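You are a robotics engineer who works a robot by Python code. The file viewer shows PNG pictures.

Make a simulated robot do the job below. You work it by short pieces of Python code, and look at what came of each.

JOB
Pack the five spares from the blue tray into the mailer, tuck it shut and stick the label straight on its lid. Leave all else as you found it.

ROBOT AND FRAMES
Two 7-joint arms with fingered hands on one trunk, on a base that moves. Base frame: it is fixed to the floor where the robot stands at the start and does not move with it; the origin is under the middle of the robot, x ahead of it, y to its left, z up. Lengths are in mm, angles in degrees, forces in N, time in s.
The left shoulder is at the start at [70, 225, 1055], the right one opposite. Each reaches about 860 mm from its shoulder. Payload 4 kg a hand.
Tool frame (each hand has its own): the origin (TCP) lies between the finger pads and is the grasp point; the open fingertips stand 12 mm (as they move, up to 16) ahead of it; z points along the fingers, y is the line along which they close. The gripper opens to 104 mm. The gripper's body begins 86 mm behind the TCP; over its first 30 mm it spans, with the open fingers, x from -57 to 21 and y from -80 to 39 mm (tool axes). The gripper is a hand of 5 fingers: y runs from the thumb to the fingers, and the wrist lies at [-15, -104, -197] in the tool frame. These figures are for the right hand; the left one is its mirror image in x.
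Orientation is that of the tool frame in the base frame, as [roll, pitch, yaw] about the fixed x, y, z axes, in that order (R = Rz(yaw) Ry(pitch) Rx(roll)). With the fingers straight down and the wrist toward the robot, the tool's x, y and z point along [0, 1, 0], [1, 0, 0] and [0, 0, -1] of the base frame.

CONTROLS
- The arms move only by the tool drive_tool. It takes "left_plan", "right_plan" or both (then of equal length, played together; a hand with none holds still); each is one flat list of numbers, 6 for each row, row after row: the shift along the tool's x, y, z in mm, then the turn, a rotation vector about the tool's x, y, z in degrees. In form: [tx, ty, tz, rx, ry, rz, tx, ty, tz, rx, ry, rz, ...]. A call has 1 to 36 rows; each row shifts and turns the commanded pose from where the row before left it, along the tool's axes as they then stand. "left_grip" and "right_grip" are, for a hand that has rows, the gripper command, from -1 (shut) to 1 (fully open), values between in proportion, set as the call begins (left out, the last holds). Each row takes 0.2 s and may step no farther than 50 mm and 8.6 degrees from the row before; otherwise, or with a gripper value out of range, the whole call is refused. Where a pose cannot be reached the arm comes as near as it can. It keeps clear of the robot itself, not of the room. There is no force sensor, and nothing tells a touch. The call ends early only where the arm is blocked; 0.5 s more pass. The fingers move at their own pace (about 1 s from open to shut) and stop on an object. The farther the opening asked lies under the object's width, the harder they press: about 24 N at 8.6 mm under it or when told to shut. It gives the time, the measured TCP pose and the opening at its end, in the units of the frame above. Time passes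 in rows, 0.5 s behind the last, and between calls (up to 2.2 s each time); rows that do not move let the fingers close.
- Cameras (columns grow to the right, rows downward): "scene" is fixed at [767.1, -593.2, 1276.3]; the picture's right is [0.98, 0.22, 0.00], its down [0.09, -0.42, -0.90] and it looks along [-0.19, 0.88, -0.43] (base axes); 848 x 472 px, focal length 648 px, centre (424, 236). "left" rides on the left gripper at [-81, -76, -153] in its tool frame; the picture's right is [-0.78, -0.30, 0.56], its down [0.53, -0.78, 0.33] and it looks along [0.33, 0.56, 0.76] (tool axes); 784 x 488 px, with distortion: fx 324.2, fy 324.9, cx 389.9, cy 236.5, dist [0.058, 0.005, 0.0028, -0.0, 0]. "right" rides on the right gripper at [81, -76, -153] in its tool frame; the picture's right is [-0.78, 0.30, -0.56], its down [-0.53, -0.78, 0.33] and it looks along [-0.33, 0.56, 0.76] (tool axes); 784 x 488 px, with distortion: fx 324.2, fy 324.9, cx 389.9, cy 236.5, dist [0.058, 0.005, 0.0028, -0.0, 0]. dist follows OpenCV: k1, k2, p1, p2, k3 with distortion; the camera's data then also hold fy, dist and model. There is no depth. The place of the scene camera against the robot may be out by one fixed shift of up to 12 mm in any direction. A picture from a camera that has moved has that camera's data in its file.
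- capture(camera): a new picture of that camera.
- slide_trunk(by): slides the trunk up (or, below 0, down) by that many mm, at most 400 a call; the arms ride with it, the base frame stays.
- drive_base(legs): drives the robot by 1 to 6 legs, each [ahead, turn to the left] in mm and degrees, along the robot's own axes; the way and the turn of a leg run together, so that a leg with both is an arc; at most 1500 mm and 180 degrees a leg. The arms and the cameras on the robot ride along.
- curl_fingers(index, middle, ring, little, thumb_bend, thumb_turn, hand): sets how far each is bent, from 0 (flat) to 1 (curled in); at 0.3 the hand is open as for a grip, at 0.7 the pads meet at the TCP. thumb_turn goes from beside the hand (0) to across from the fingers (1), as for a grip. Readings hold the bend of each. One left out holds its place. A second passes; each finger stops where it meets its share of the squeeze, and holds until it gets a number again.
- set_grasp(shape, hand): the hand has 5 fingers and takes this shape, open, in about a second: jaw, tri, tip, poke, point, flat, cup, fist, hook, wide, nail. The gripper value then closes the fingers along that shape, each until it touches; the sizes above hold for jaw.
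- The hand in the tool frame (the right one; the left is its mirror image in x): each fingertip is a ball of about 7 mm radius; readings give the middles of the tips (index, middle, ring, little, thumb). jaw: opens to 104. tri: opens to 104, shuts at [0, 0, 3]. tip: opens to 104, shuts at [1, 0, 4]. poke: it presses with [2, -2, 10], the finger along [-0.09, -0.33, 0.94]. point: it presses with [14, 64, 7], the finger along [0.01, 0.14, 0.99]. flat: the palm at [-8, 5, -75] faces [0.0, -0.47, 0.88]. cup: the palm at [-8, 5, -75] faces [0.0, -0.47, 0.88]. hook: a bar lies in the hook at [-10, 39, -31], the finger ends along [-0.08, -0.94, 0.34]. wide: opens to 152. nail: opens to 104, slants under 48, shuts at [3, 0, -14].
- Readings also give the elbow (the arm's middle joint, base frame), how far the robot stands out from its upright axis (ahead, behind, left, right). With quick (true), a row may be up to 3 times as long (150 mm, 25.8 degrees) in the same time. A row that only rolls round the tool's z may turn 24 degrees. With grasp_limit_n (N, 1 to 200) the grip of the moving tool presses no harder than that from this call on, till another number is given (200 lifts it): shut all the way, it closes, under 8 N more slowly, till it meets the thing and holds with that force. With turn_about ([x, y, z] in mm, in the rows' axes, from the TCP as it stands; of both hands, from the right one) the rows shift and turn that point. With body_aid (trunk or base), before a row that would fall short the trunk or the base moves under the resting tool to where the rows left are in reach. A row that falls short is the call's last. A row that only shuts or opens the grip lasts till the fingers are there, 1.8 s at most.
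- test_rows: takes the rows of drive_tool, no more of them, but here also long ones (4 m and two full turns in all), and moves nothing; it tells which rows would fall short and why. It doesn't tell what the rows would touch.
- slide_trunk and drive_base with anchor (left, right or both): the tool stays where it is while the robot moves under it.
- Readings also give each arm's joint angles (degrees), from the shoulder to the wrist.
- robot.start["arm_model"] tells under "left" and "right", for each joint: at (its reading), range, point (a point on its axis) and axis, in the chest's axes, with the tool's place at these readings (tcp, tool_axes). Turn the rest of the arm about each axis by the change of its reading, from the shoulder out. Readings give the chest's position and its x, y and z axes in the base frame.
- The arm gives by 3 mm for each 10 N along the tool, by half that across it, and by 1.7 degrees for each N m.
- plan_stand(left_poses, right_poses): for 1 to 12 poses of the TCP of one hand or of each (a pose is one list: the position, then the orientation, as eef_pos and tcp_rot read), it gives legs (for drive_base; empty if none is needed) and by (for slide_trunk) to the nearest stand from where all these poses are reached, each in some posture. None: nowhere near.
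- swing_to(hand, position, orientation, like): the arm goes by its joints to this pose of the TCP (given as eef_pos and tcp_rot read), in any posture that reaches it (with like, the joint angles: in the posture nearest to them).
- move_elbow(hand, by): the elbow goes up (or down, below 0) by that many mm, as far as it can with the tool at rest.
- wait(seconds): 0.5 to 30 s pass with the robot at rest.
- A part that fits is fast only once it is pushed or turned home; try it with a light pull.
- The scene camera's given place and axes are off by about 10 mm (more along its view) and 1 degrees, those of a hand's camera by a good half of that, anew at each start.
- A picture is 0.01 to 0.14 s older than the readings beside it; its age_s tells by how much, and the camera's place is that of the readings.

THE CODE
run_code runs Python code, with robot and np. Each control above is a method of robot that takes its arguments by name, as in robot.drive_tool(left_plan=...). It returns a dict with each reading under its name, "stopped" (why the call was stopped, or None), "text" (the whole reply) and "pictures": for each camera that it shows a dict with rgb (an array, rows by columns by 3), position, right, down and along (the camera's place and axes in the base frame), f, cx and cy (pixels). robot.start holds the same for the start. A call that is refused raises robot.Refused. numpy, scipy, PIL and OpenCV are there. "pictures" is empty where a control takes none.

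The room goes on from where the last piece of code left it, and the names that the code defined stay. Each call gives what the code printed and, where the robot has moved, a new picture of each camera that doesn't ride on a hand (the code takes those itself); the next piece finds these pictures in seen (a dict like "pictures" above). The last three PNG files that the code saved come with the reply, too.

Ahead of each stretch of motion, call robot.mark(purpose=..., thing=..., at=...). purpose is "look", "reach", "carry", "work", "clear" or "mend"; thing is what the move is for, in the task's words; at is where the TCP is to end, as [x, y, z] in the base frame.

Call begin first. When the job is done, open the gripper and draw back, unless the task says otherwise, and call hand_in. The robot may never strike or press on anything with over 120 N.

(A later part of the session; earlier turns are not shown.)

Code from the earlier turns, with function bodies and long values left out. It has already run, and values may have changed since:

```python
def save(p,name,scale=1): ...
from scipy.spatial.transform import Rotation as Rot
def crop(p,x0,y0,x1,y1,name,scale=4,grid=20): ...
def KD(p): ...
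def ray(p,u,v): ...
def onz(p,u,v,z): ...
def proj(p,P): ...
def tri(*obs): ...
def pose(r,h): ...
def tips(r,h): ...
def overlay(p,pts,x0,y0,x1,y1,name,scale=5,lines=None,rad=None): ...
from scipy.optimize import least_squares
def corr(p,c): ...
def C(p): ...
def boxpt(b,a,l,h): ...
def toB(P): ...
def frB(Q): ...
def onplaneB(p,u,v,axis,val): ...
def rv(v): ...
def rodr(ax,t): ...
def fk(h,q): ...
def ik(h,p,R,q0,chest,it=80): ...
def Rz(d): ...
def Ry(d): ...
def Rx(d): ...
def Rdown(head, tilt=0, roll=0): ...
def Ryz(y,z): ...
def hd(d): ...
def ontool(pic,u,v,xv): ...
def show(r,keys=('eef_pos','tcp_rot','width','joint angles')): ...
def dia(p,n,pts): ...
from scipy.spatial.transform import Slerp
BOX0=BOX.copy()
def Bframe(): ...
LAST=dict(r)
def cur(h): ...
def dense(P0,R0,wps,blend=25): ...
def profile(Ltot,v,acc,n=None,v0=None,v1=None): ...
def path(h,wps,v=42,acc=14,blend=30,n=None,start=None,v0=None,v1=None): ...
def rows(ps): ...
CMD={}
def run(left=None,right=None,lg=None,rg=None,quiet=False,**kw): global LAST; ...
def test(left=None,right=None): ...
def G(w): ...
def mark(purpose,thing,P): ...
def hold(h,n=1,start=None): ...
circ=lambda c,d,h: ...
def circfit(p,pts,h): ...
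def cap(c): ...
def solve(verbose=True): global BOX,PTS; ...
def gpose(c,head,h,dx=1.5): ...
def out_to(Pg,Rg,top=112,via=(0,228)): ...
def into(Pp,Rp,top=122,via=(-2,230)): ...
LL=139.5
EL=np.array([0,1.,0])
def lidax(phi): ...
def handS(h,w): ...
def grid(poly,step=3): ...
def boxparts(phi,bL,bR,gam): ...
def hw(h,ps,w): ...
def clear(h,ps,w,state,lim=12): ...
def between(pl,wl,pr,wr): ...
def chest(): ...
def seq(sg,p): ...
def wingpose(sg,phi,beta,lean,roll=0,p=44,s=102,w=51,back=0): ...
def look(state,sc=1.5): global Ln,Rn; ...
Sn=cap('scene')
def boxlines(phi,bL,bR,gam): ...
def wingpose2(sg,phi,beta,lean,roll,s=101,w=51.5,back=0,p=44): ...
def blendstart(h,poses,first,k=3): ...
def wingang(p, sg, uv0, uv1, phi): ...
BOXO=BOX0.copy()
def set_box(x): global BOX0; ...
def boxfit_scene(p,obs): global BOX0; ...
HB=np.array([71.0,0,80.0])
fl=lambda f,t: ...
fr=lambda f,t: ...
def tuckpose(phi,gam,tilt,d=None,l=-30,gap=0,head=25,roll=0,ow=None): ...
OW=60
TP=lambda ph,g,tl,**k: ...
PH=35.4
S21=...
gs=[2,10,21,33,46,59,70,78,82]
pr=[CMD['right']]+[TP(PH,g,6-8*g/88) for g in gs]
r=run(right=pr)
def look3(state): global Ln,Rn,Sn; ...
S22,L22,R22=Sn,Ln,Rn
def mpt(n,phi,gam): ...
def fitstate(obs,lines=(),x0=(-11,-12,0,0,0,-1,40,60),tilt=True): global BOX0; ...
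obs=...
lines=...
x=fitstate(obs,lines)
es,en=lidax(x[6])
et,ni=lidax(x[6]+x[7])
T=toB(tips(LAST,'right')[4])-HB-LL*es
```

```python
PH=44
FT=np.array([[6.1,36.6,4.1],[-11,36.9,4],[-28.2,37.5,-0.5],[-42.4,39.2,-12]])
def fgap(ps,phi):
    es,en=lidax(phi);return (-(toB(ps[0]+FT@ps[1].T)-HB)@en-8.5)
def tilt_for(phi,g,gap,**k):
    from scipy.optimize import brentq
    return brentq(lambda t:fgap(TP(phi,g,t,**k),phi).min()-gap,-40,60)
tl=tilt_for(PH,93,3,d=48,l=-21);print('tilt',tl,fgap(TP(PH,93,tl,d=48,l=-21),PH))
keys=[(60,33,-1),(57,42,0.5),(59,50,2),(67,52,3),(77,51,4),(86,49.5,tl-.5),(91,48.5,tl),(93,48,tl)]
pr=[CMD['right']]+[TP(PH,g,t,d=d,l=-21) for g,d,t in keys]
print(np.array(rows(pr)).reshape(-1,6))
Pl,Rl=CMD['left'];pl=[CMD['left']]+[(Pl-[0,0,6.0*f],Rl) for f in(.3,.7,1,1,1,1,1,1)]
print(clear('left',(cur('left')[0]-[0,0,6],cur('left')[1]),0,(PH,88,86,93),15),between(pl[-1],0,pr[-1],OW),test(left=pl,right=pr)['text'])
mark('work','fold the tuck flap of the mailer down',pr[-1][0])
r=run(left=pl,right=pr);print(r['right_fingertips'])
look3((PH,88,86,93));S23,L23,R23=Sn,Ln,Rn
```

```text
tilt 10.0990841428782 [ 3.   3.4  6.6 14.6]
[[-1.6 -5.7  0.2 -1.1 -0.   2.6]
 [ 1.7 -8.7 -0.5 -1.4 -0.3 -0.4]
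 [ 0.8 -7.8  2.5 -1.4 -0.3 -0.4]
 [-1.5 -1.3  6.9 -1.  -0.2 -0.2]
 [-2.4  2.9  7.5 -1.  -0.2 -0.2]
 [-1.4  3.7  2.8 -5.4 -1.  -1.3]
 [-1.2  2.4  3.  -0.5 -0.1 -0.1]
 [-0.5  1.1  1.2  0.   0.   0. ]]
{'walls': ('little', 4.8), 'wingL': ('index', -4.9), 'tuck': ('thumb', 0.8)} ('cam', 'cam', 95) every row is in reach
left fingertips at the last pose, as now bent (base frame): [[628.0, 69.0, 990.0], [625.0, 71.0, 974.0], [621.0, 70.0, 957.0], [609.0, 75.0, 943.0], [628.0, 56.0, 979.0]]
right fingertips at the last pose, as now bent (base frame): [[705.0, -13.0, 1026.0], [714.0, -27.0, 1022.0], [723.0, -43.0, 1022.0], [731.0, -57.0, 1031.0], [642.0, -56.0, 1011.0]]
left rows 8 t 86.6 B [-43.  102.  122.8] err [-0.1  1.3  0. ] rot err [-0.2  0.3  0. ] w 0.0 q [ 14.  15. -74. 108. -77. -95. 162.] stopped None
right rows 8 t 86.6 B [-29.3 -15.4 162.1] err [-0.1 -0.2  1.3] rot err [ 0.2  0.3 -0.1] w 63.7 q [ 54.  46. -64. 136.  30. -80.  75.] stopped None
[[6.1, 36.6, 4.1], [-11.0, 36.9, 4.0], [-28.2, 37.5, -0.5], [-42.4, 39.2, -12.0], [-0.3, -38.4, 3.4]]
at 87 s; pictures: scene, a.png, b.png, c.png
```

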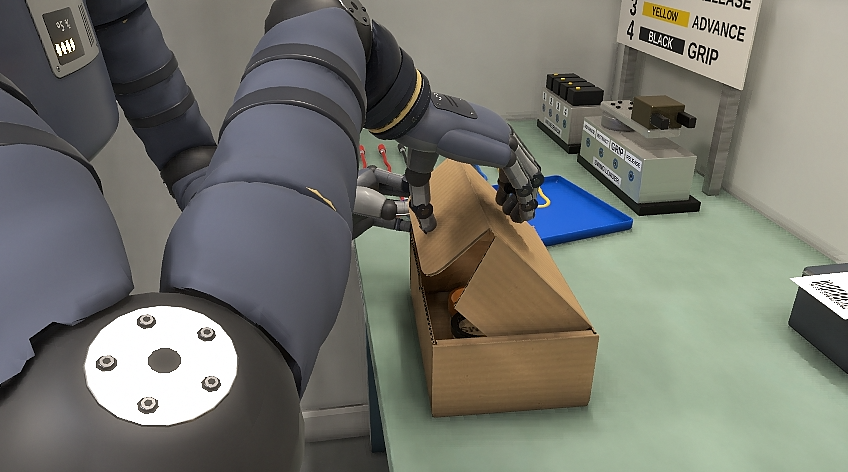

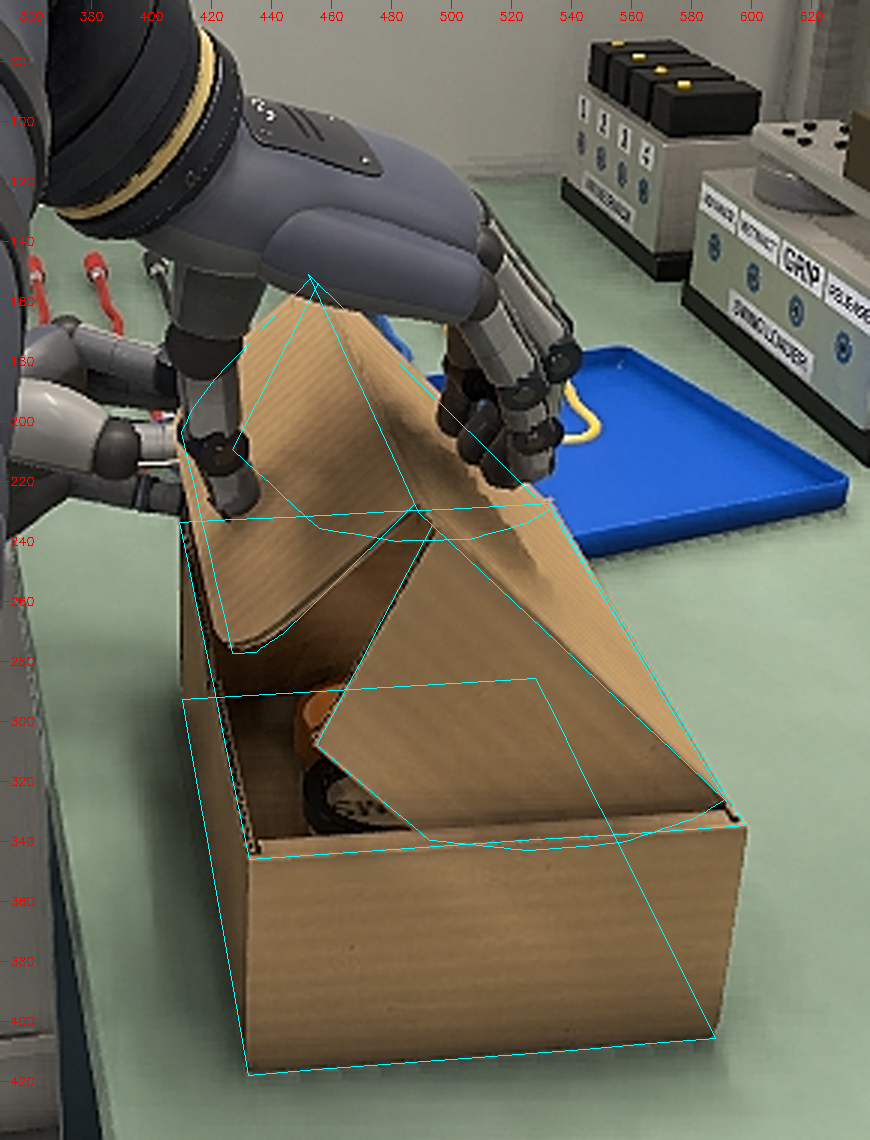

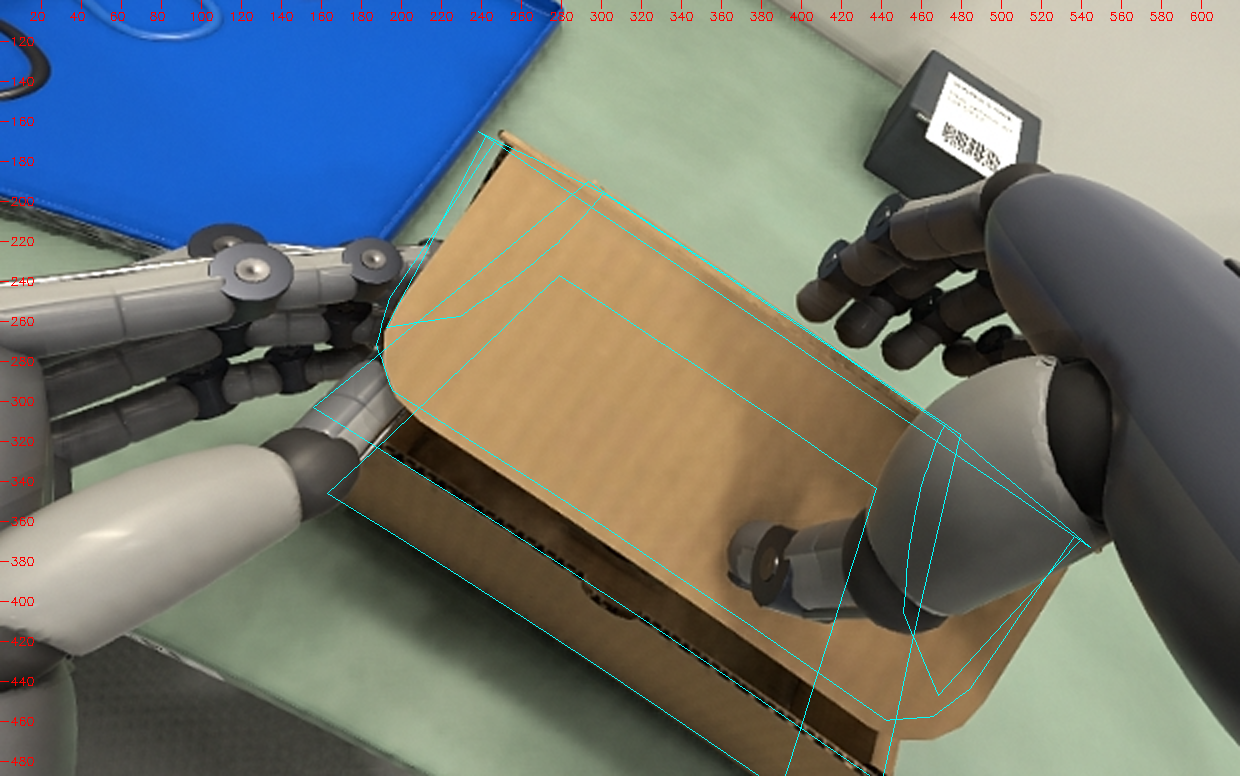

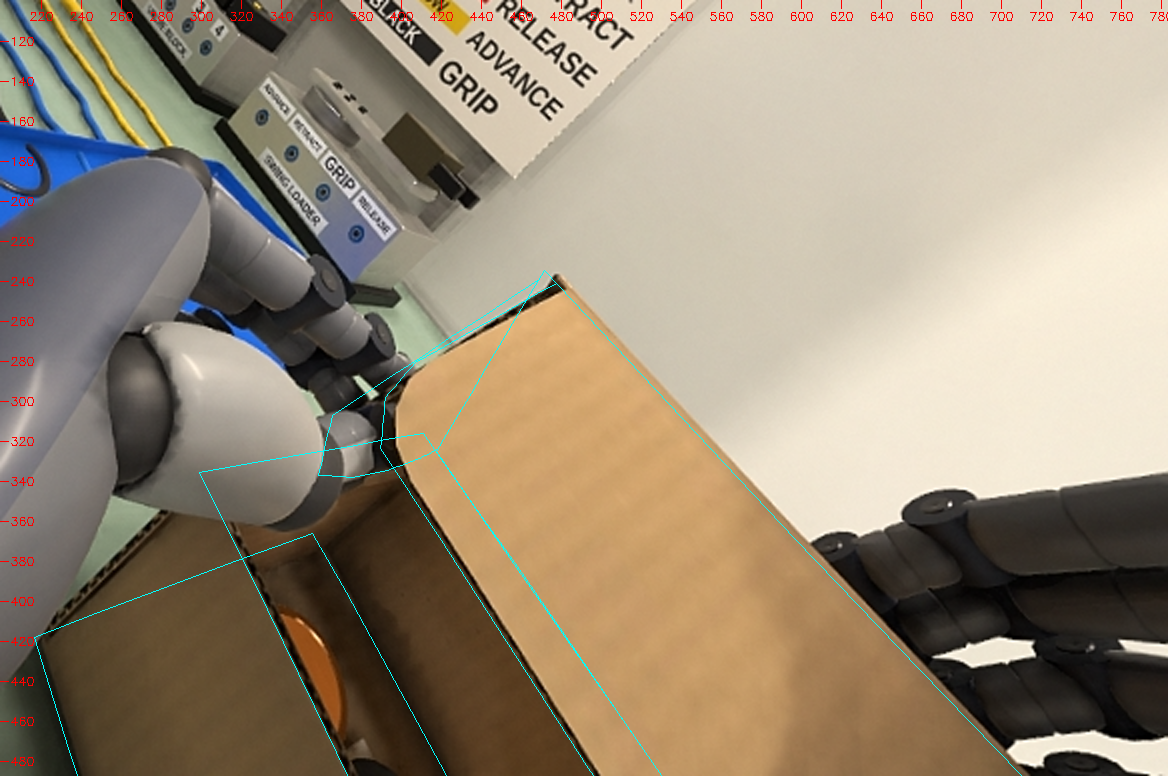

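```python
set_box([-7.9,-13.5,-3.6])
Pl,Rl=CMD['left'];zl=Rl[:,2];lft=frB([0,1,0])-frB([0,0,0])
Rready=Rdown(-40,5,0)
sl=Slerp([0,1],Rot.from_matrix([Rl,Rready]))
wl=[(Pl-zl*34+lft*3-[0,0,1],Rl),(frB([-80,150,128]),sl(0.08).as_matrix()),(frB([-55,185,150]),sl(0.3).as_matrix())]
pl=path('left',wl,v=30,acc=8,blend=20,start=CMD['left']);n=len(pl)-1;print(n)
gam=np.interp(np.arange(1,n+1),[1,3,4,n-1,n],[93,93,95,111,113]);fr_=(gam-93)/20
pr=[CMD['right']]+[TP(PH,g,tilt_for(PH,g,3-4*f,d=48-2*f,l=-20),d=48-2*f,l=-20) for g,f in zip(gam,fr_)]
for a,b,g in zip(pl[1:],pr[1:],gam): print(toB(a[0]),round(g),clear('left',a,18,(PH,87,86,g),8),toB(b[0]),between(a,18,b,OW))
print(np.array(rows(pr)).reshape(-1,6));t=test(left=pl,right=pr);print(t['text'])
print(between(pl[-1],18,TP(68,108,tilt_for(68,108,0,d=44)),OW))
```

```text
12
[-48.1 103.3 122.9] 93 {'wingL': ('index', 6.5), 'tuck': ('thumb', 0.2)} [-29.3 -14.2 160.7] ('thumb', 'thumb', 95)
[-60.3 107.4 123.1] 93 {'wingL': ('thumb', 7.5), 'tuck': ('thumb', 3.6)} [-29.3 -14.2 160.7] ('thumb', 'thumb', 100)
[-74.5 116.2 124. ] 93 {} [-29.3 -14.2 160.7] ('thumb', 'thumb', 109)
[-78.4 134.8 126.2] 95 {} [-28.  -14.2 159.2] ('cam', 'cam', 126)
[-78.6 150.8 129.1] 97 {} [-26.5 -14.2 157.4] ('cam', 'cam', 135)
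[-74.2 158.2 133.1] 100 {} [-25.  -14.2 155.6] ('cam', 'cam', 138)
[-69.4 164.8 137.3] 102 {} [-23.4 -14.2 153.8] ('cam', 'cam', 142)
[-64.6 171.5 141.5] 104 {} [-21.8 -14.2 152.1] ('cam', 'cam', 145)
[-60.3 177.5 145.3] 106 {} [-20.1 -14.2 150.4] ('cam', 'cam', 149)
[-57.3 181.8 148. ] 109 {} [-18.4 -14.2 148.7] ('cam', 'cam', 153)
[-55.5 184.3 149.6] 111 {} [-16.7 -14.2 147.1] ('cam', 'cam', 157)
[-55. 185. 150.] 113 {} [-15.2 -14.2 145.7] ('cam', 'cam', 160)
[[-0.   0.1  0.  -0.  -0.   0. ]
 [ 0.   0.   0.   0.   0.   0. ]
 [ 0.   0.   0.   0.   0.   0. ]
 [-0.6  0.9  1.7  0.6  0.1  0.1]
 [-0.7  1.2  1.9  0.7  0.1  0.2]
 [-0.7  1.2  1.9  0.8  0.1  0.2]
 [-0.7  1.3  1.9  0.9  0.2  0.2]
 [-0.7  1.4  1.8  0.9  0.2  0.2]
 [-0.7  1.4  1.7  0.9  0.2  0.2]
 [-0.7  1.5  1.7  1.   0.2  0.2]
 [-0.7  1.6  1.6  1.   0.2  0.3]
 [-0.6  1.4  1.4  0.9  0.2  0.2]]
every row is in reach
left fingertips at the last pose, as now bent (base frame): [[591.0, 140.0, 1016.0], [585.0, 149.0, 1003.0], [578.0, 156.0, 990.0], [566.0, 172.0, 983.0], [583.0, 133.0, 1004.0]]
right fingertips at the last pose, as now bent (base frame): [[719.0, -9.0, 1006.0], [727.0, -23.0, 1002.0], [736.0, -38.0, 1001.0], [745.0, -52.0, 1010.0], [656.0, -51.0, 1002.0]]
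('cam', 'cam', 101)
at 87 s; pictures: scene
```

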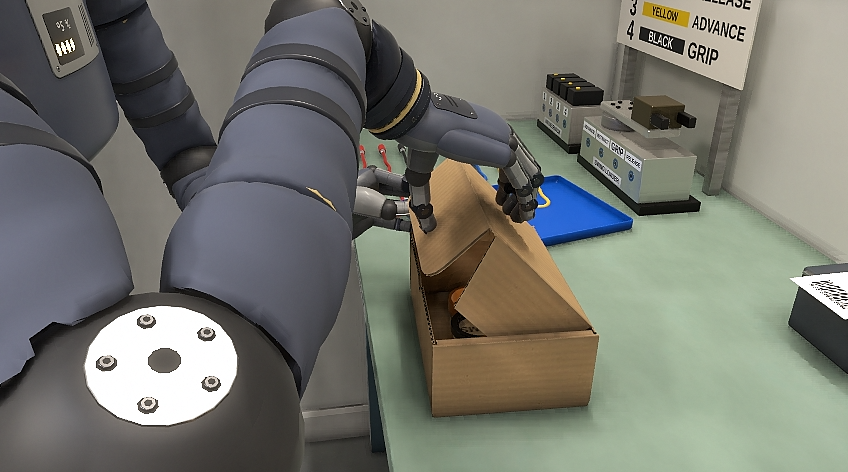

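```python
mark('clear','left wing of the mailer lid',pl[-1][0])
r=run(left=hold('left',start=CMD['left']),lg=G(14))
gaps=np.interp(np.arange(1,n+1),[1,4,n],[2,0,-1])
pr=[CMD['right']]+[TP(PH,g,tilt_for(PH,g,gp,d=48-2*f,l=-20),d=48-2*f,l=-20) for g,f,gp in zip(gam,fr_,gaps)]
mark('work','fold the tuck flap of the mailer past square',pr[-1][0])
r=run(left=pl,right=pr);print(r['right_fingertips'])
look3((PH,87,86,113));S24,L24,R24=Sn,Ln,Rn
```

```text
left rows 1 t 88.0 B [-42.7 101.5 123. ] err [ 0.3 -0.2  0.2] rot err [-0.1  0.2  0. ] w 13.2 q [ 14.  15. -74. 108. -77. -95. 162.] stopped None
left rows 12 t 91.4 B [-55.  186.  149.4] err [-0.   1.  -0.6] rot err [-0.  -0.  -0.1] w 13.2 q [ 18.  52. -70. 135. -56. -70. 142.] stopped None
right rows 12 t 91.4 B [-15.1 -15.1 147.4] err [ 0.1 -0.9  1.6] rot err [-0.1  0.   0.2] w 61.7 q [ 55.  44. -63. 128.  39. -79.  72.] stopped None
[[6.1, 36.6, 4.1], [-11.2, 38.5, 5.3], [-28.2, 37.5, -0.5], [-42.4, 39.2, -12.0], [-1.4, -38.1, 3.4]]
at 91 s; pictures: scene, a.png, b.png, c.png
```

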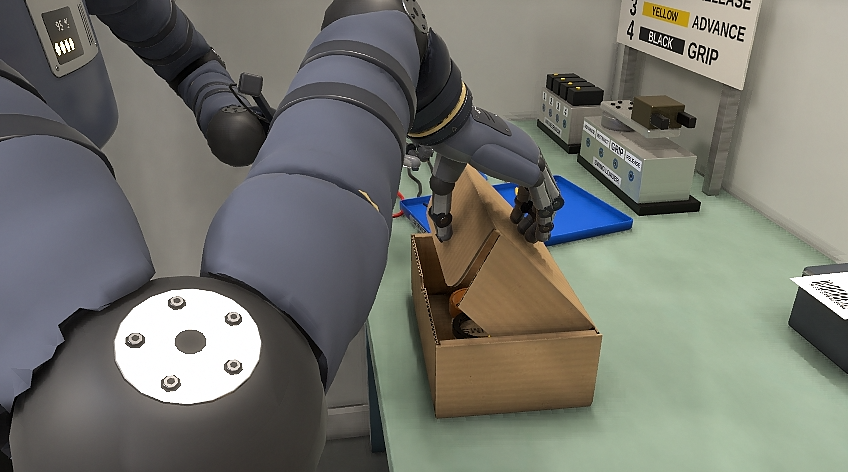

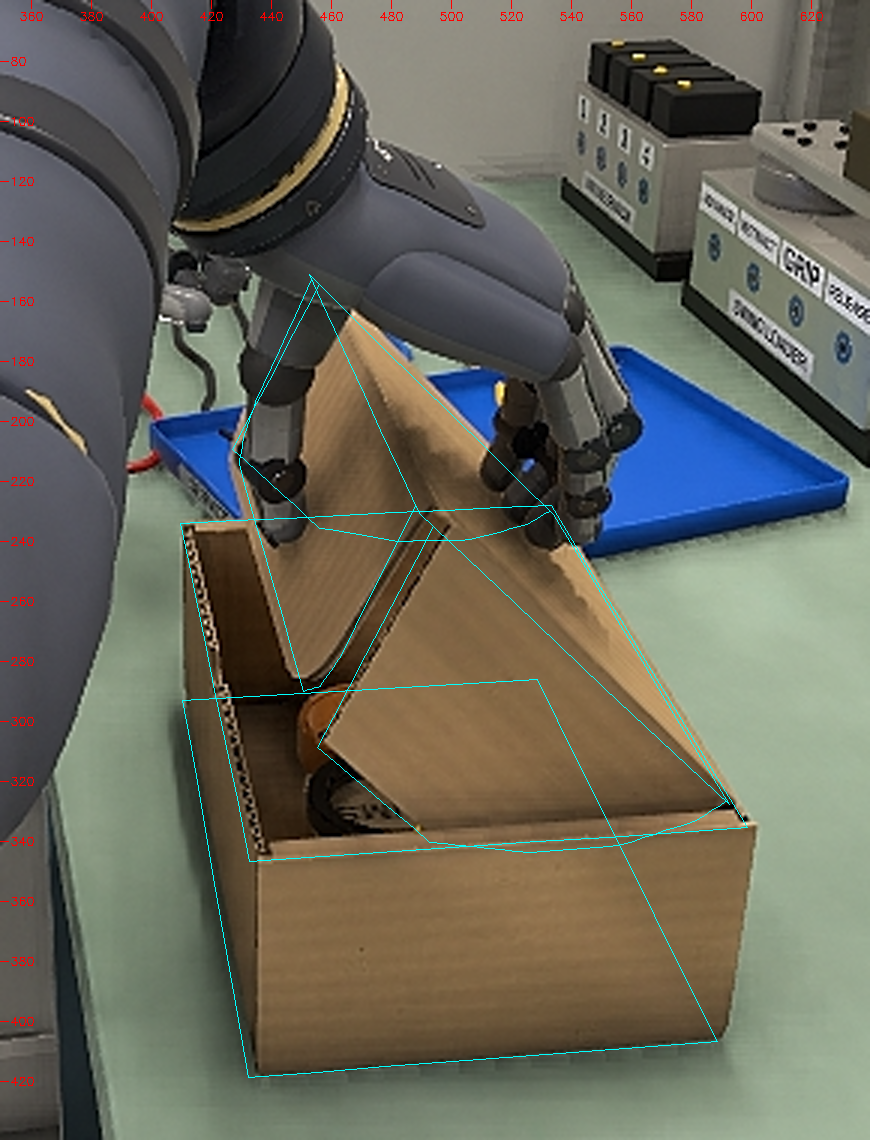

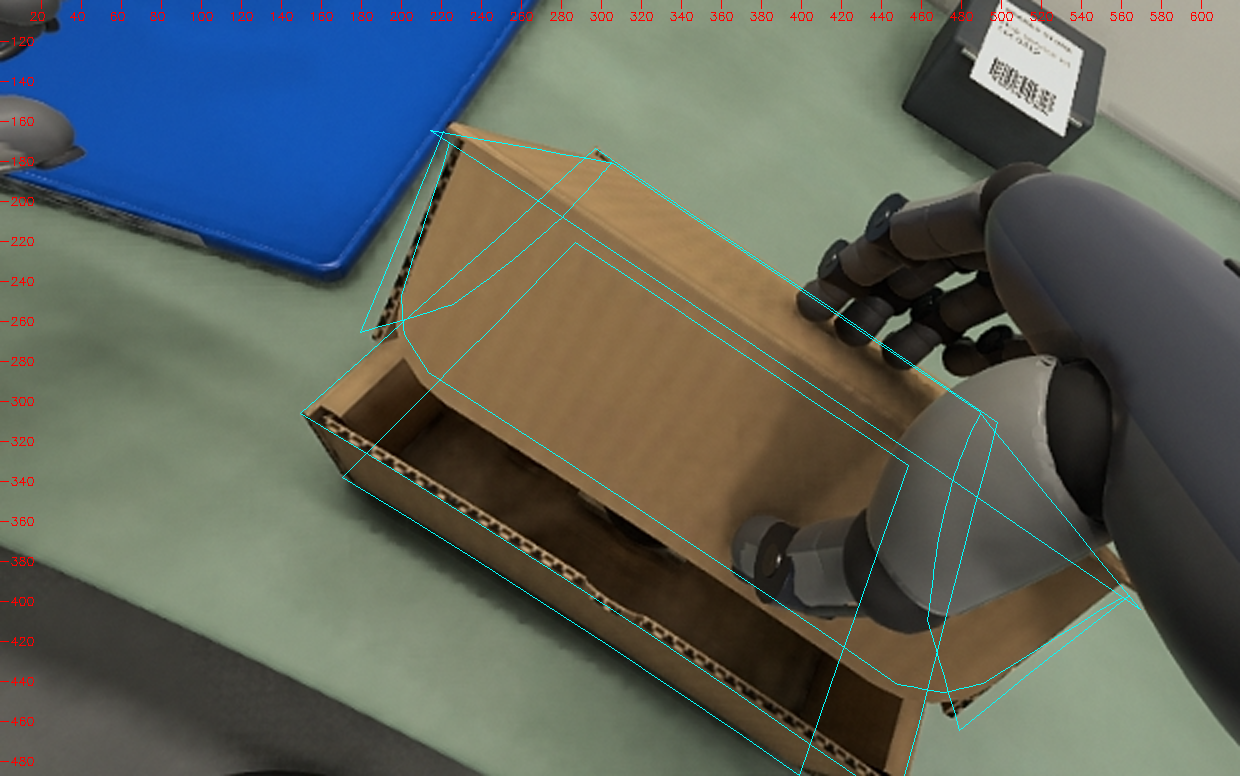

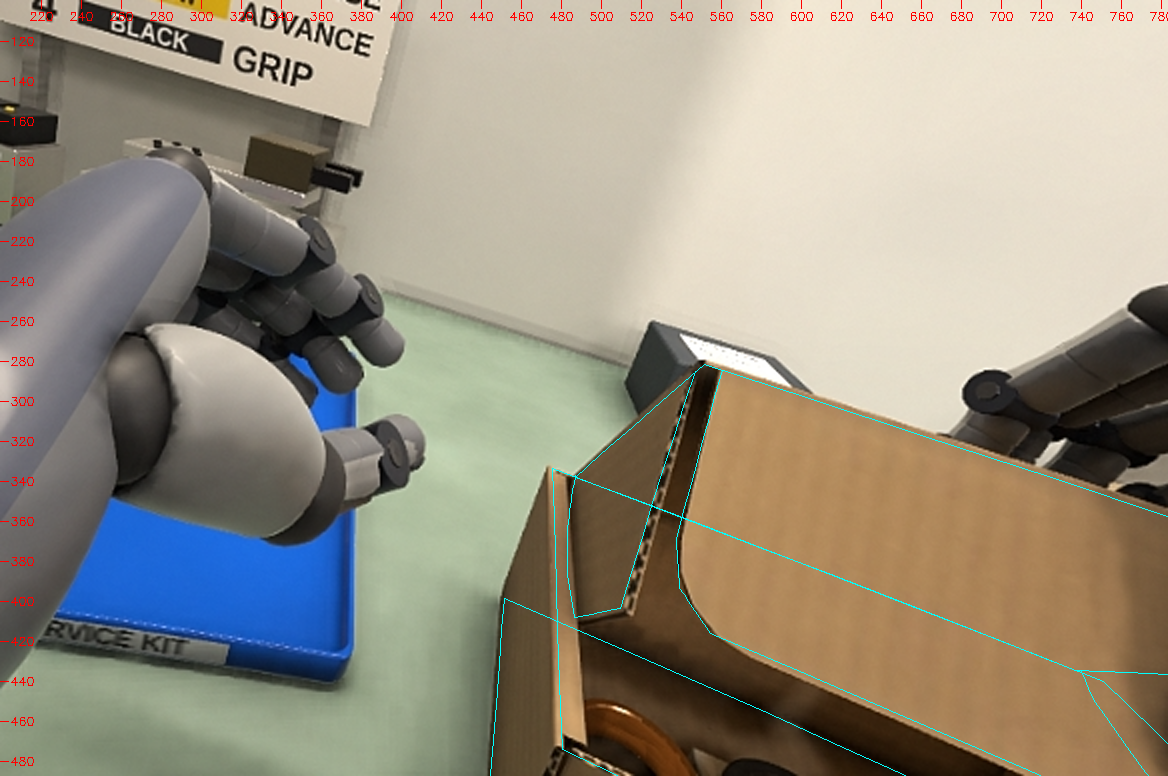

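```python
crop(S24,390,200,620,430,'a.png',5)
obs=[(S24,(-1,-1,1),435.3,346),(S24,(-1,-1,0),434.7,417.3),(S24,(1,-1,1),601.7,334),(S24,(1,-1,0),591,405),(S24,(-1,1,1),410.3,233.7),(S24,('lid',-99,LL,0),494,229.5),
(R24,(1,1,1),296.5,173),(R24,('lid',99,LL,0),224.5,161.5),(R24,(-1,1,1),151.5,306),(L24,('lid',99,LL,0),551,280.5),(L24,(1,1,1),474,333),(L24,(-1,1,1),480.5,474)]
lines=[(R24,('tuck',-80,71,1.5),('tuck',80,71,1.5),240,311),(R24,('tuck',-80,71,1.5),('tuck',80,71,1.5),430,436),(L24,('tuck',-80,71,1.5),('tuck',80,71,1.5),600,439.5),(L24,('tuck',-80,71,1.5),('tuck',80,71,1.5),700,483.5)]
x=fitstate(obs,lines,x0=(-6,-13,0,0,0,-3,44,110),tilt=False)
set_box([x[0],x[1],x[5]]);PH,GA=x[6],x[7]
es,en=lidax(PH);et,ni=lidax(PH+GA);T=toB(tips(LAST,'right')[4])-HB-LL*es;print('thumb d',T@et,'off',-T@ni,'l',T[1],'finger gaps',fgap(cur('right'),PH),'cmd',fgap(CMD['right'],PH))
T=toB(CMD['right'][0]+CMD['right'][1]@np.array([0,-37.5,3]))-HB-LL*es;print('cmd thumb d',T@et,'off',-T@ni)
for g in(105,108,111,114): print(g,np.hypot(LL+71*np.cos(np.radians(g))+1.5*np.sin(np.radians(g)),71*np.sin(np.radians(g))))
```

```text
da,dl,dh,roll,pitch,yaw,phi,gam [ -5.9 -13.2   0.   -0.    0.   -3.1  43.7 108.8] res [ 0.7  0.4  0.8  1.4 -0.7  0.4 -0.1  0.4 -0.2  0.2 -0.8  0.3 -0.1 -0.3 -3.9  0.  -0.3 -0.4 -0.1 -0.3  0.3 -0.1  0.1 -0.6 -0.4  0.1  1.2  1.6  0.1
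 -0.2  0.2 -0.  -0. ]
thumb d 47.54588272685466 off 8.196570131194584 l -22.072859713632894 finger gaps [-1.2 -1.7  1.   9.4] cmd [-2.5 -2.9 -0.2  8.3]
cmd thumb d 48.1658898809743 off 7.540247142381234
105 140.45423728903802
108 136.8114963197381
111 133.13054241719917
114 129.4189146120215
at 91 s; pictures: a.png
```

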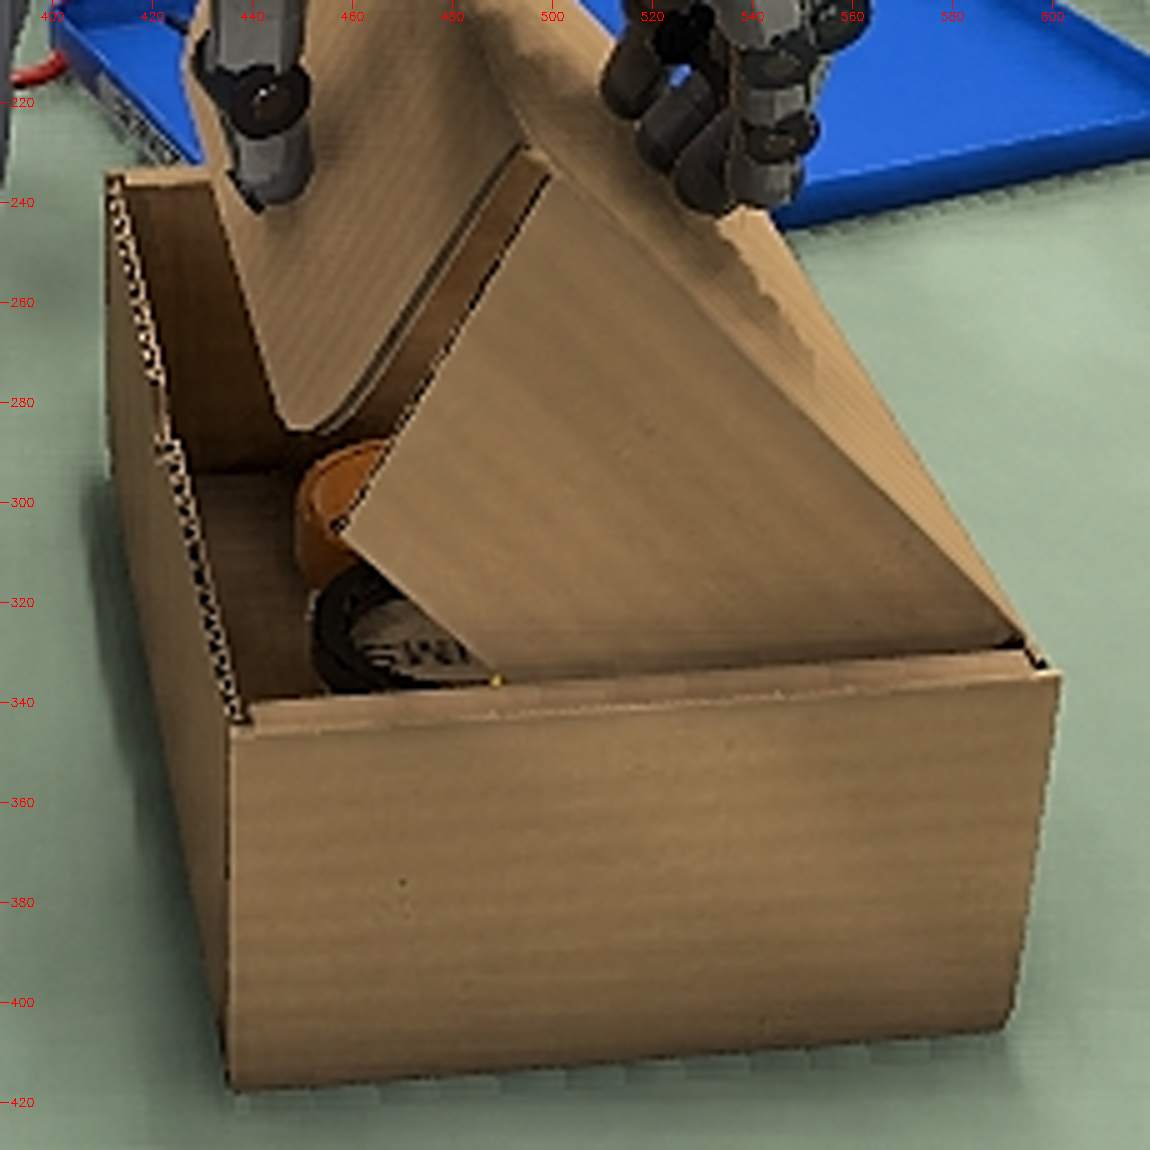

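```python
def about(ps,c,axis,deg):
    Rr=rv(np.radians(deg)*axis);return c+Rr@(ps[0]-c),Rr@ps[1]
axl=Bframe()[1]@np.array([0,-1.,0])   # closing direction about the hinge
def swing(ps0,dphi,dg,phi0):
    es,en=lidax(phi0);Fc=ps0[0]+ps0[1]@FT[:2].mean(0)
    # extra fold: turn the hand about its fingertips so the thumb pushes the flap in
    ps=about(ps0,Fc,axl,dg);return about(ps,frB(HB),axl,dphi)
base=CMD['right']
def tinfo(ps,phi):
    es,en=lidax(phi);T=toB(ps[0]+ps[1]@np.array([0,-37.5,3]))-HB-LL*es;d=np.sqrt(T[0]**2+T[2]**2-7.5**2)
    return round(np.degrees(np.arctan2(-T[0],T[2]))+np.degrees(np.arctan2(7.5,d))-phi+(360 if T[0]>0 else 0),1),round(d,1)
print(tinfo(base,PH),tinfo(swing(base,0,2,PH),PH))
dph=[1.5,5,9.5,14,18,20.8,22];dgs=[1.2,2.4,3,3,3,2.5,2]
pr=[base]+[swing(base,a,b,PH) for a,b in zip(dph,dgs)]
for ps,a in zip(pr[1:],dph): print(tinfo(ps,PH+a),toB(ps[0]+ps[1]@np.array([0,-37.5,3])),clear('right',ps,OW,(PH+a,88,88,111),8))
t=test(right=pr);print(t['text'])
```

```text
(np.float64(108.7), np.float64(48.2)) (np.float64(110.2), np.float64(50.2))
(np.float64(109.6), np.float64(49.4)) [-55.9 -19.9 136.7] {'lid': ('middle', -2.8), 'tuck': ('thumb', 0.5)}
(np.float64(110.4), np.float64(50.7)) [-58.9 -19.9 127.3] {'lid': ('middle', -2.7), 'tuck': ('thumb', -0.2)}
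(np.float64(110.9), np.float64(51.3)) [-62.  -19.9 116.2] {'lid': ('middle', -2.7), 'tuck': ('thumb', -0.6)}
(np.float64(110.9), np.float64(51.3)) [-64.5 -19.9 105.7] {'lid': ('middle', -2.7), 'tuck': ('thumb', -0.6)}
(np.float64(110.9), np.float64(51.3)) [-65.9 -19.9  96.2] {'lid': ('middle', -2.7), 'tuck': ('thumb', -0.6)}
(np.float64(110.5), np.float64(50.8)) [-66.8 -19.9  90. ] {'walls': ('thumb', 5.3), 'lid': ('middle', -2.7), 'tuck': ('thumb', -0.3)}
(np.float64(110.2), np.float64(50.2)) [-67.3 -19.9  87.7] {'walls': ('thumb', 2.9), 'lid': ('middle', -2.7), 'tuck': ('thumb', 0.1)}
every row is in reach
right fingertips at the last pose, as now bent (base frame): [[699.0, -15.0, 981.0], [710.0, -28.0, 978.0], [717.0, -44.0, 979.0], [723.0, -59.0, 989.0], [645.0, -56.0, 948.0]]
at 91 s; pictures: scene
```

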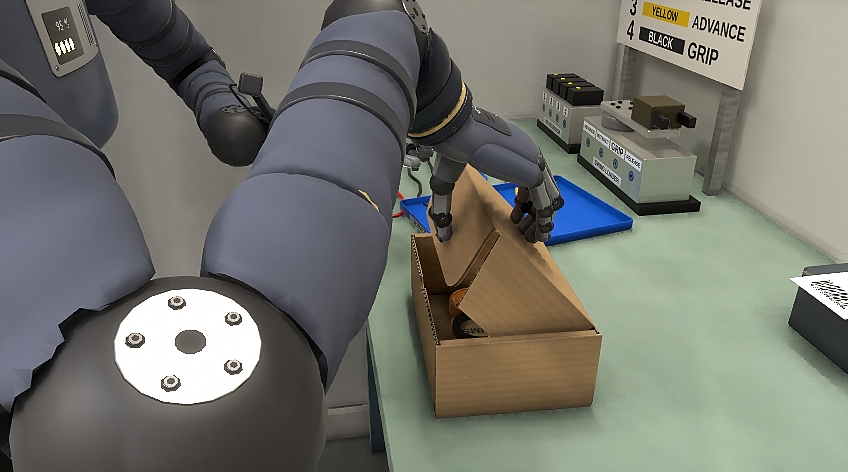

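```python
dph=[0.8,4,8.5,13.5,18,21,22.3];sh_=[1.2,1.75,1.75,1.75,1.75,1.75,1.75]
pr=[base]+[about((base[0]+base[1][:,1]*s_,base[1]),frB(HB),axl,a) for a,s_ in zip(dph,sh_)]
OW=56.5
for ps,a in zip(pr[1:],dph): print(toB(ps[0]+ps[1]@np.array([0,-35.75,3])),clear('right',ps,OW,(PH+a,88,88,112),8))
mark('work','tuck the flap of the mailer in behind the front wall',pr[-1][0])
r=run(right=pr,rg=G(OW));print(r['right_fingertips'])
look3((PH+22.3,88,88,111));S25,L25,R25=Sn,Ln,Rn
```

```text
[-52.3 -19.5 139.9] {'lid': ('middle', -3.2), 'tuck': ('thumb', -0.6)}
[-54.9 -19.4 133. ] {'lid': ('middle', -2.8), 'tuck': ('thumb', -1.1)}
[-58.7 -19.4 122.9] {'lid': ('middle', -2.8), 'tuck': ('thumb', -1.1)}
[-61.9 -19.4 111.5] {'lid': ('middle', -2.8), 'tuck': ('thumb', -1.1)}
[-64.  -19.4 100.9] {'lid': ('middle', -2.8), 'tuck': ('thumb', -1.1)}
[-64.9 -19.4  93.9] {'lid': ('middle', -2.8), 'tuck': ('thumb', -1.1)}
[-65.2 -19.4  90.8] {'walls': ('thumb', 6.5), 'lid': ('middle', -2.8), 'tuck': ('thumb', -1.1)}
right rows 7 t 93.3 B [-32.2 -15.1 111.4] err [ 1.9 -0.9  3.4] rot err [-0.2 -0.1  0.1] w 56.6 q [ 40.  47. -72. 136.  -5. -71.  80.] stopped None
[[6.3, 34.9, 4.1], [-10.0, 35.0, 3.5], [-28.1, 33.0, 0.0], [-42.3, 31.3, -11.2], [-1.4, -38.1, 3.4]]
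at 93 s; pictures: scene, a.png, b.png, c.png
```

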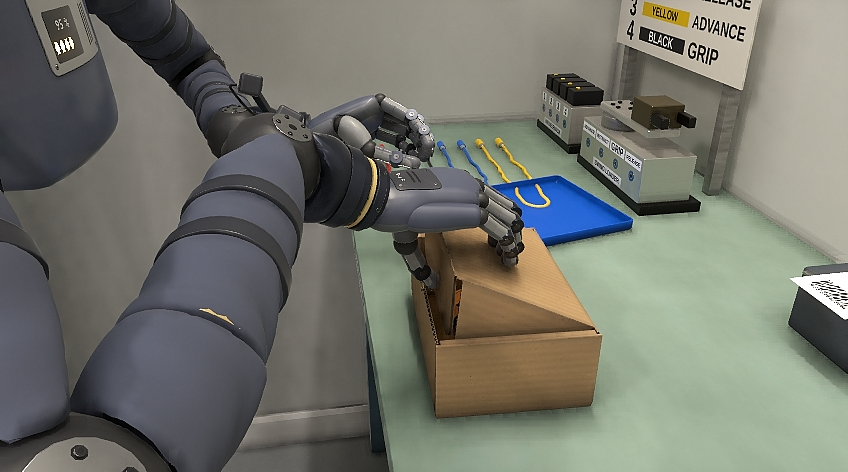

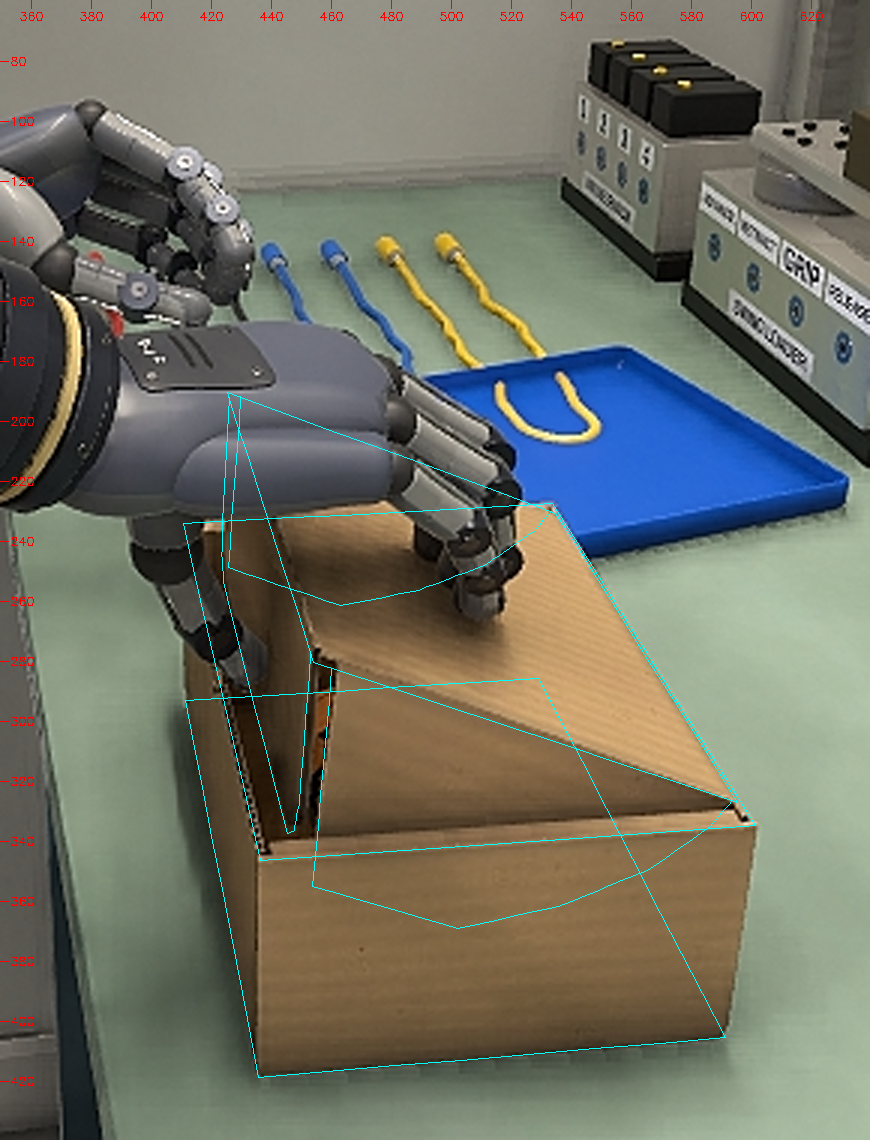

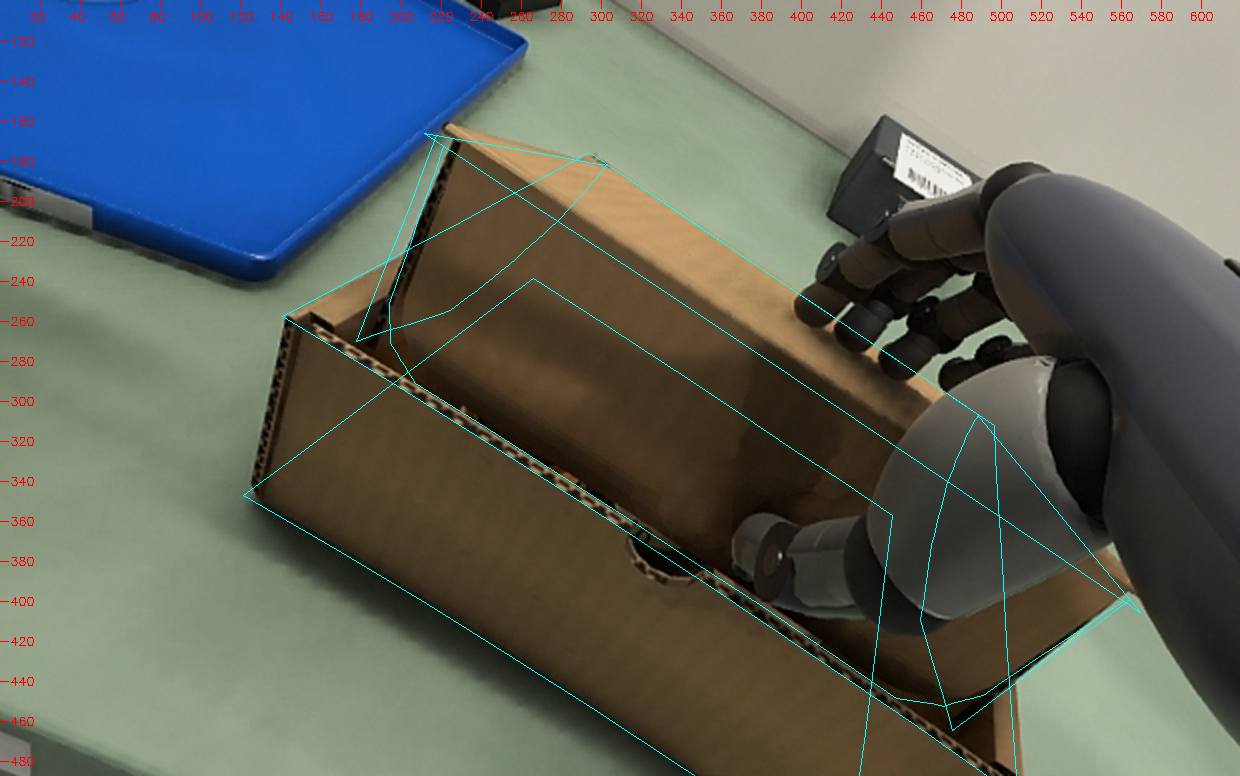

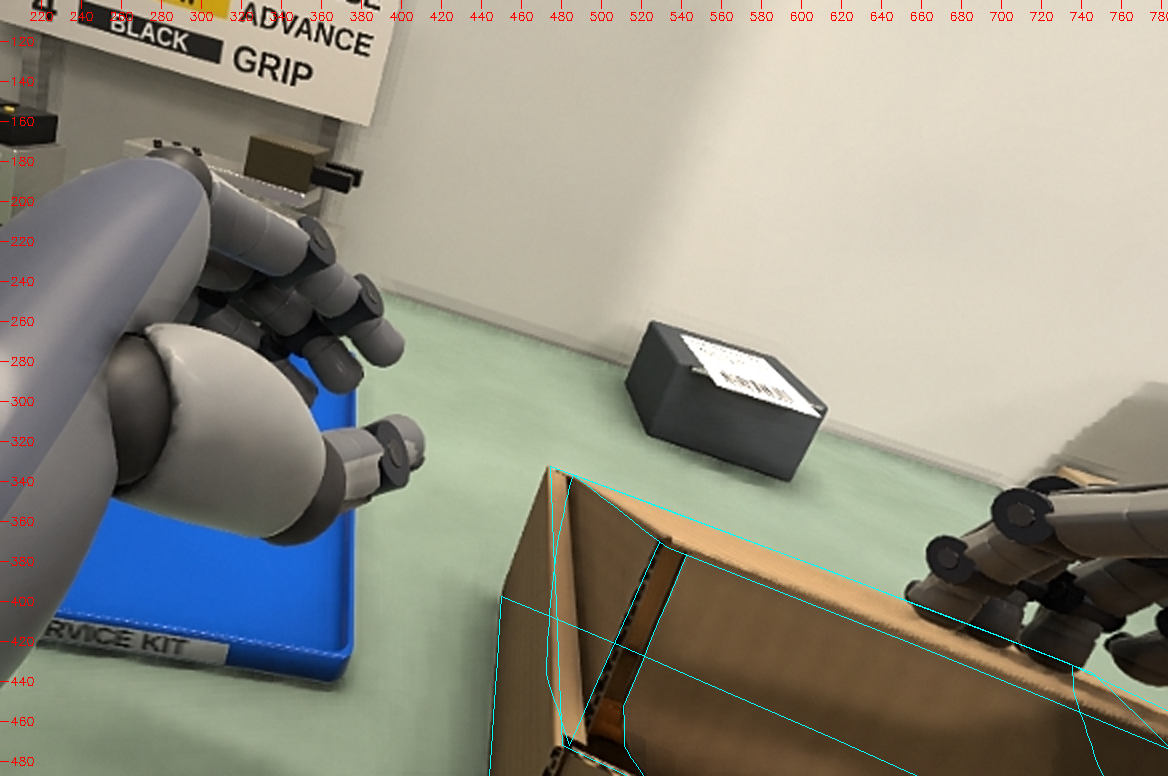

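```python
base=CMD['right'];Fm=np.array([-2.,35,3.8]);F0=toB(base[0]+base[1]@Fm)
es,en=lidax(66);sf=(F0-HB)@es;nf=-(F0-HB)@en;print(F0,sf,nf)
def presspose(phi,rho,extra=0):
    es,en=lidax(phi);rel=np.radians(rho-(phi-66))
    F=frB(HB+(sf+6*rel)*es-(nf-extra)*en);R=rv(np.radians(rho)*axl)@base[1];return F-R@Fm,R
ks=[(66.6,-4,0),(68,-10.5,0),(71,-17,0),(76,-21.5,0),(81.5,-24,0),(86,-25,0),(89,-25.5,0),(90,-25.5,1),(90,-25.5,2.2)]
pr=[base]+[presspose(*k) for k in ks]
for ps,k in zip(pr[1:],ks): print(k,toB(ps[0]+ps[1]@np.array([0,-38,3])),clear('right',ps,60,(k[0],90,90,min(106,180-k[0])),10),fgap(ps,k[0]))
t=test(right=pr);print(t['text'])
if 'fall short' not in t['text']:
    mark('work','press the lid of the mailer home',pr[-1][0])
    r=run(right=pr);print(r['right_fingertips'])
    look3((90,90,90,90));S26,L26,R26=Sn,Ln,Rn
```

```text
[ -0.8  -9.4 118.4] 81.23503488164341 5.913173900383279
(66.6, -4, 0) [-69.  -10.3  93.6] {'walls': ('thumb', 8.7), 'lid': ('middle', -1.8), 'tuck': ('thumb', -2.2)} [-1.2 -2.   0.6  9.2]
(68, -10.5, 0) [-71.4 -10.3  99.4] {'lid': ('middle', -2.4), 'tuck': ('thumb', 0.7)} [-1.1 -2.6 -0.3  8.5]
(71, -17, 0) [-73.6 -10.3 103.4] {'lid': ('middle', -3.1), 'tuck': ('thumb', 1.5)} [-1.  -3.2 -1.5  7.4]
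(76, -21.5, 0) [-75.5 -10.3 102.3] {'lid': ('middle', -3.7), 'tuck': ('thumb', 0.1)} [-0.9 -3.9 -2.7  6. ]
(81.5, -24, 0) [-76.7 -10.3  98.1] {'lid': ('middle', -4.1), 'tuck': ('thumb', 0.5)} [-0.9 -4.4 -3.7  4.6]
(86, -25, 0) [-77.2 -10.3  93.4] {'walls': ('thumb', 9.5), 'lid': ('ring', -4.6), 'tuck': ('thumb', 1.0)} [-0.9 -4.8 -4.3  3.6]
(89, -25.5, 0) [-77.3 -10.3  90. ] {'walls': ('thumb', 6.4), 'lid': ('ring', -5.0), 'tuck': ('thumb', 3.0)} [-0.9 -5.  -4.8  2.9]
(90, -25.5, 1) [-77.3 -10.3  87.7] {'walls': ('thumb', 4.3), 'lid': ('ring', -6.1), 'tuck': ('thumb', 3.1)} [-1.9 -6.  -5.9  1.7]
(90, -25.5, 2.2) [-77.3 -10.3  86.5] {'walls': ('thumb', 3.3), 'lid': ('ring', -7.1), 'tuck': ('thumb', 2.3)} [-3.1 -7.2 -7.1  0.5]
every row is in reach
right fingertips at the last pose, as now bent (base frame): [[692.0, -8.0, 946.0], [700.0, -22.0, 942.0], [707.0, -38.0, 942.0], [714.0, -54.0, 950.0], [632.0, -50.0, 947.0]]
right rows 9 t 95.6 B [-37.3  -5.8  92.3] err [ 2.3 -1.1  3.6] rot err [-0.9 -0.1 -0.1] w 56.8 q [ 48.  44. -67. 127.  32. -76.  74.] stopped None
[[6.3, 34.9, 4.1], [-10.0, 35.0, 3.5], [-27.5, 34.5, 0.2], [-43.3, 37.2, -11.8], [-0.9, -36.0, 2.9]]
at 96 s; pictures: scene, a.png, b.png, c.png
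```

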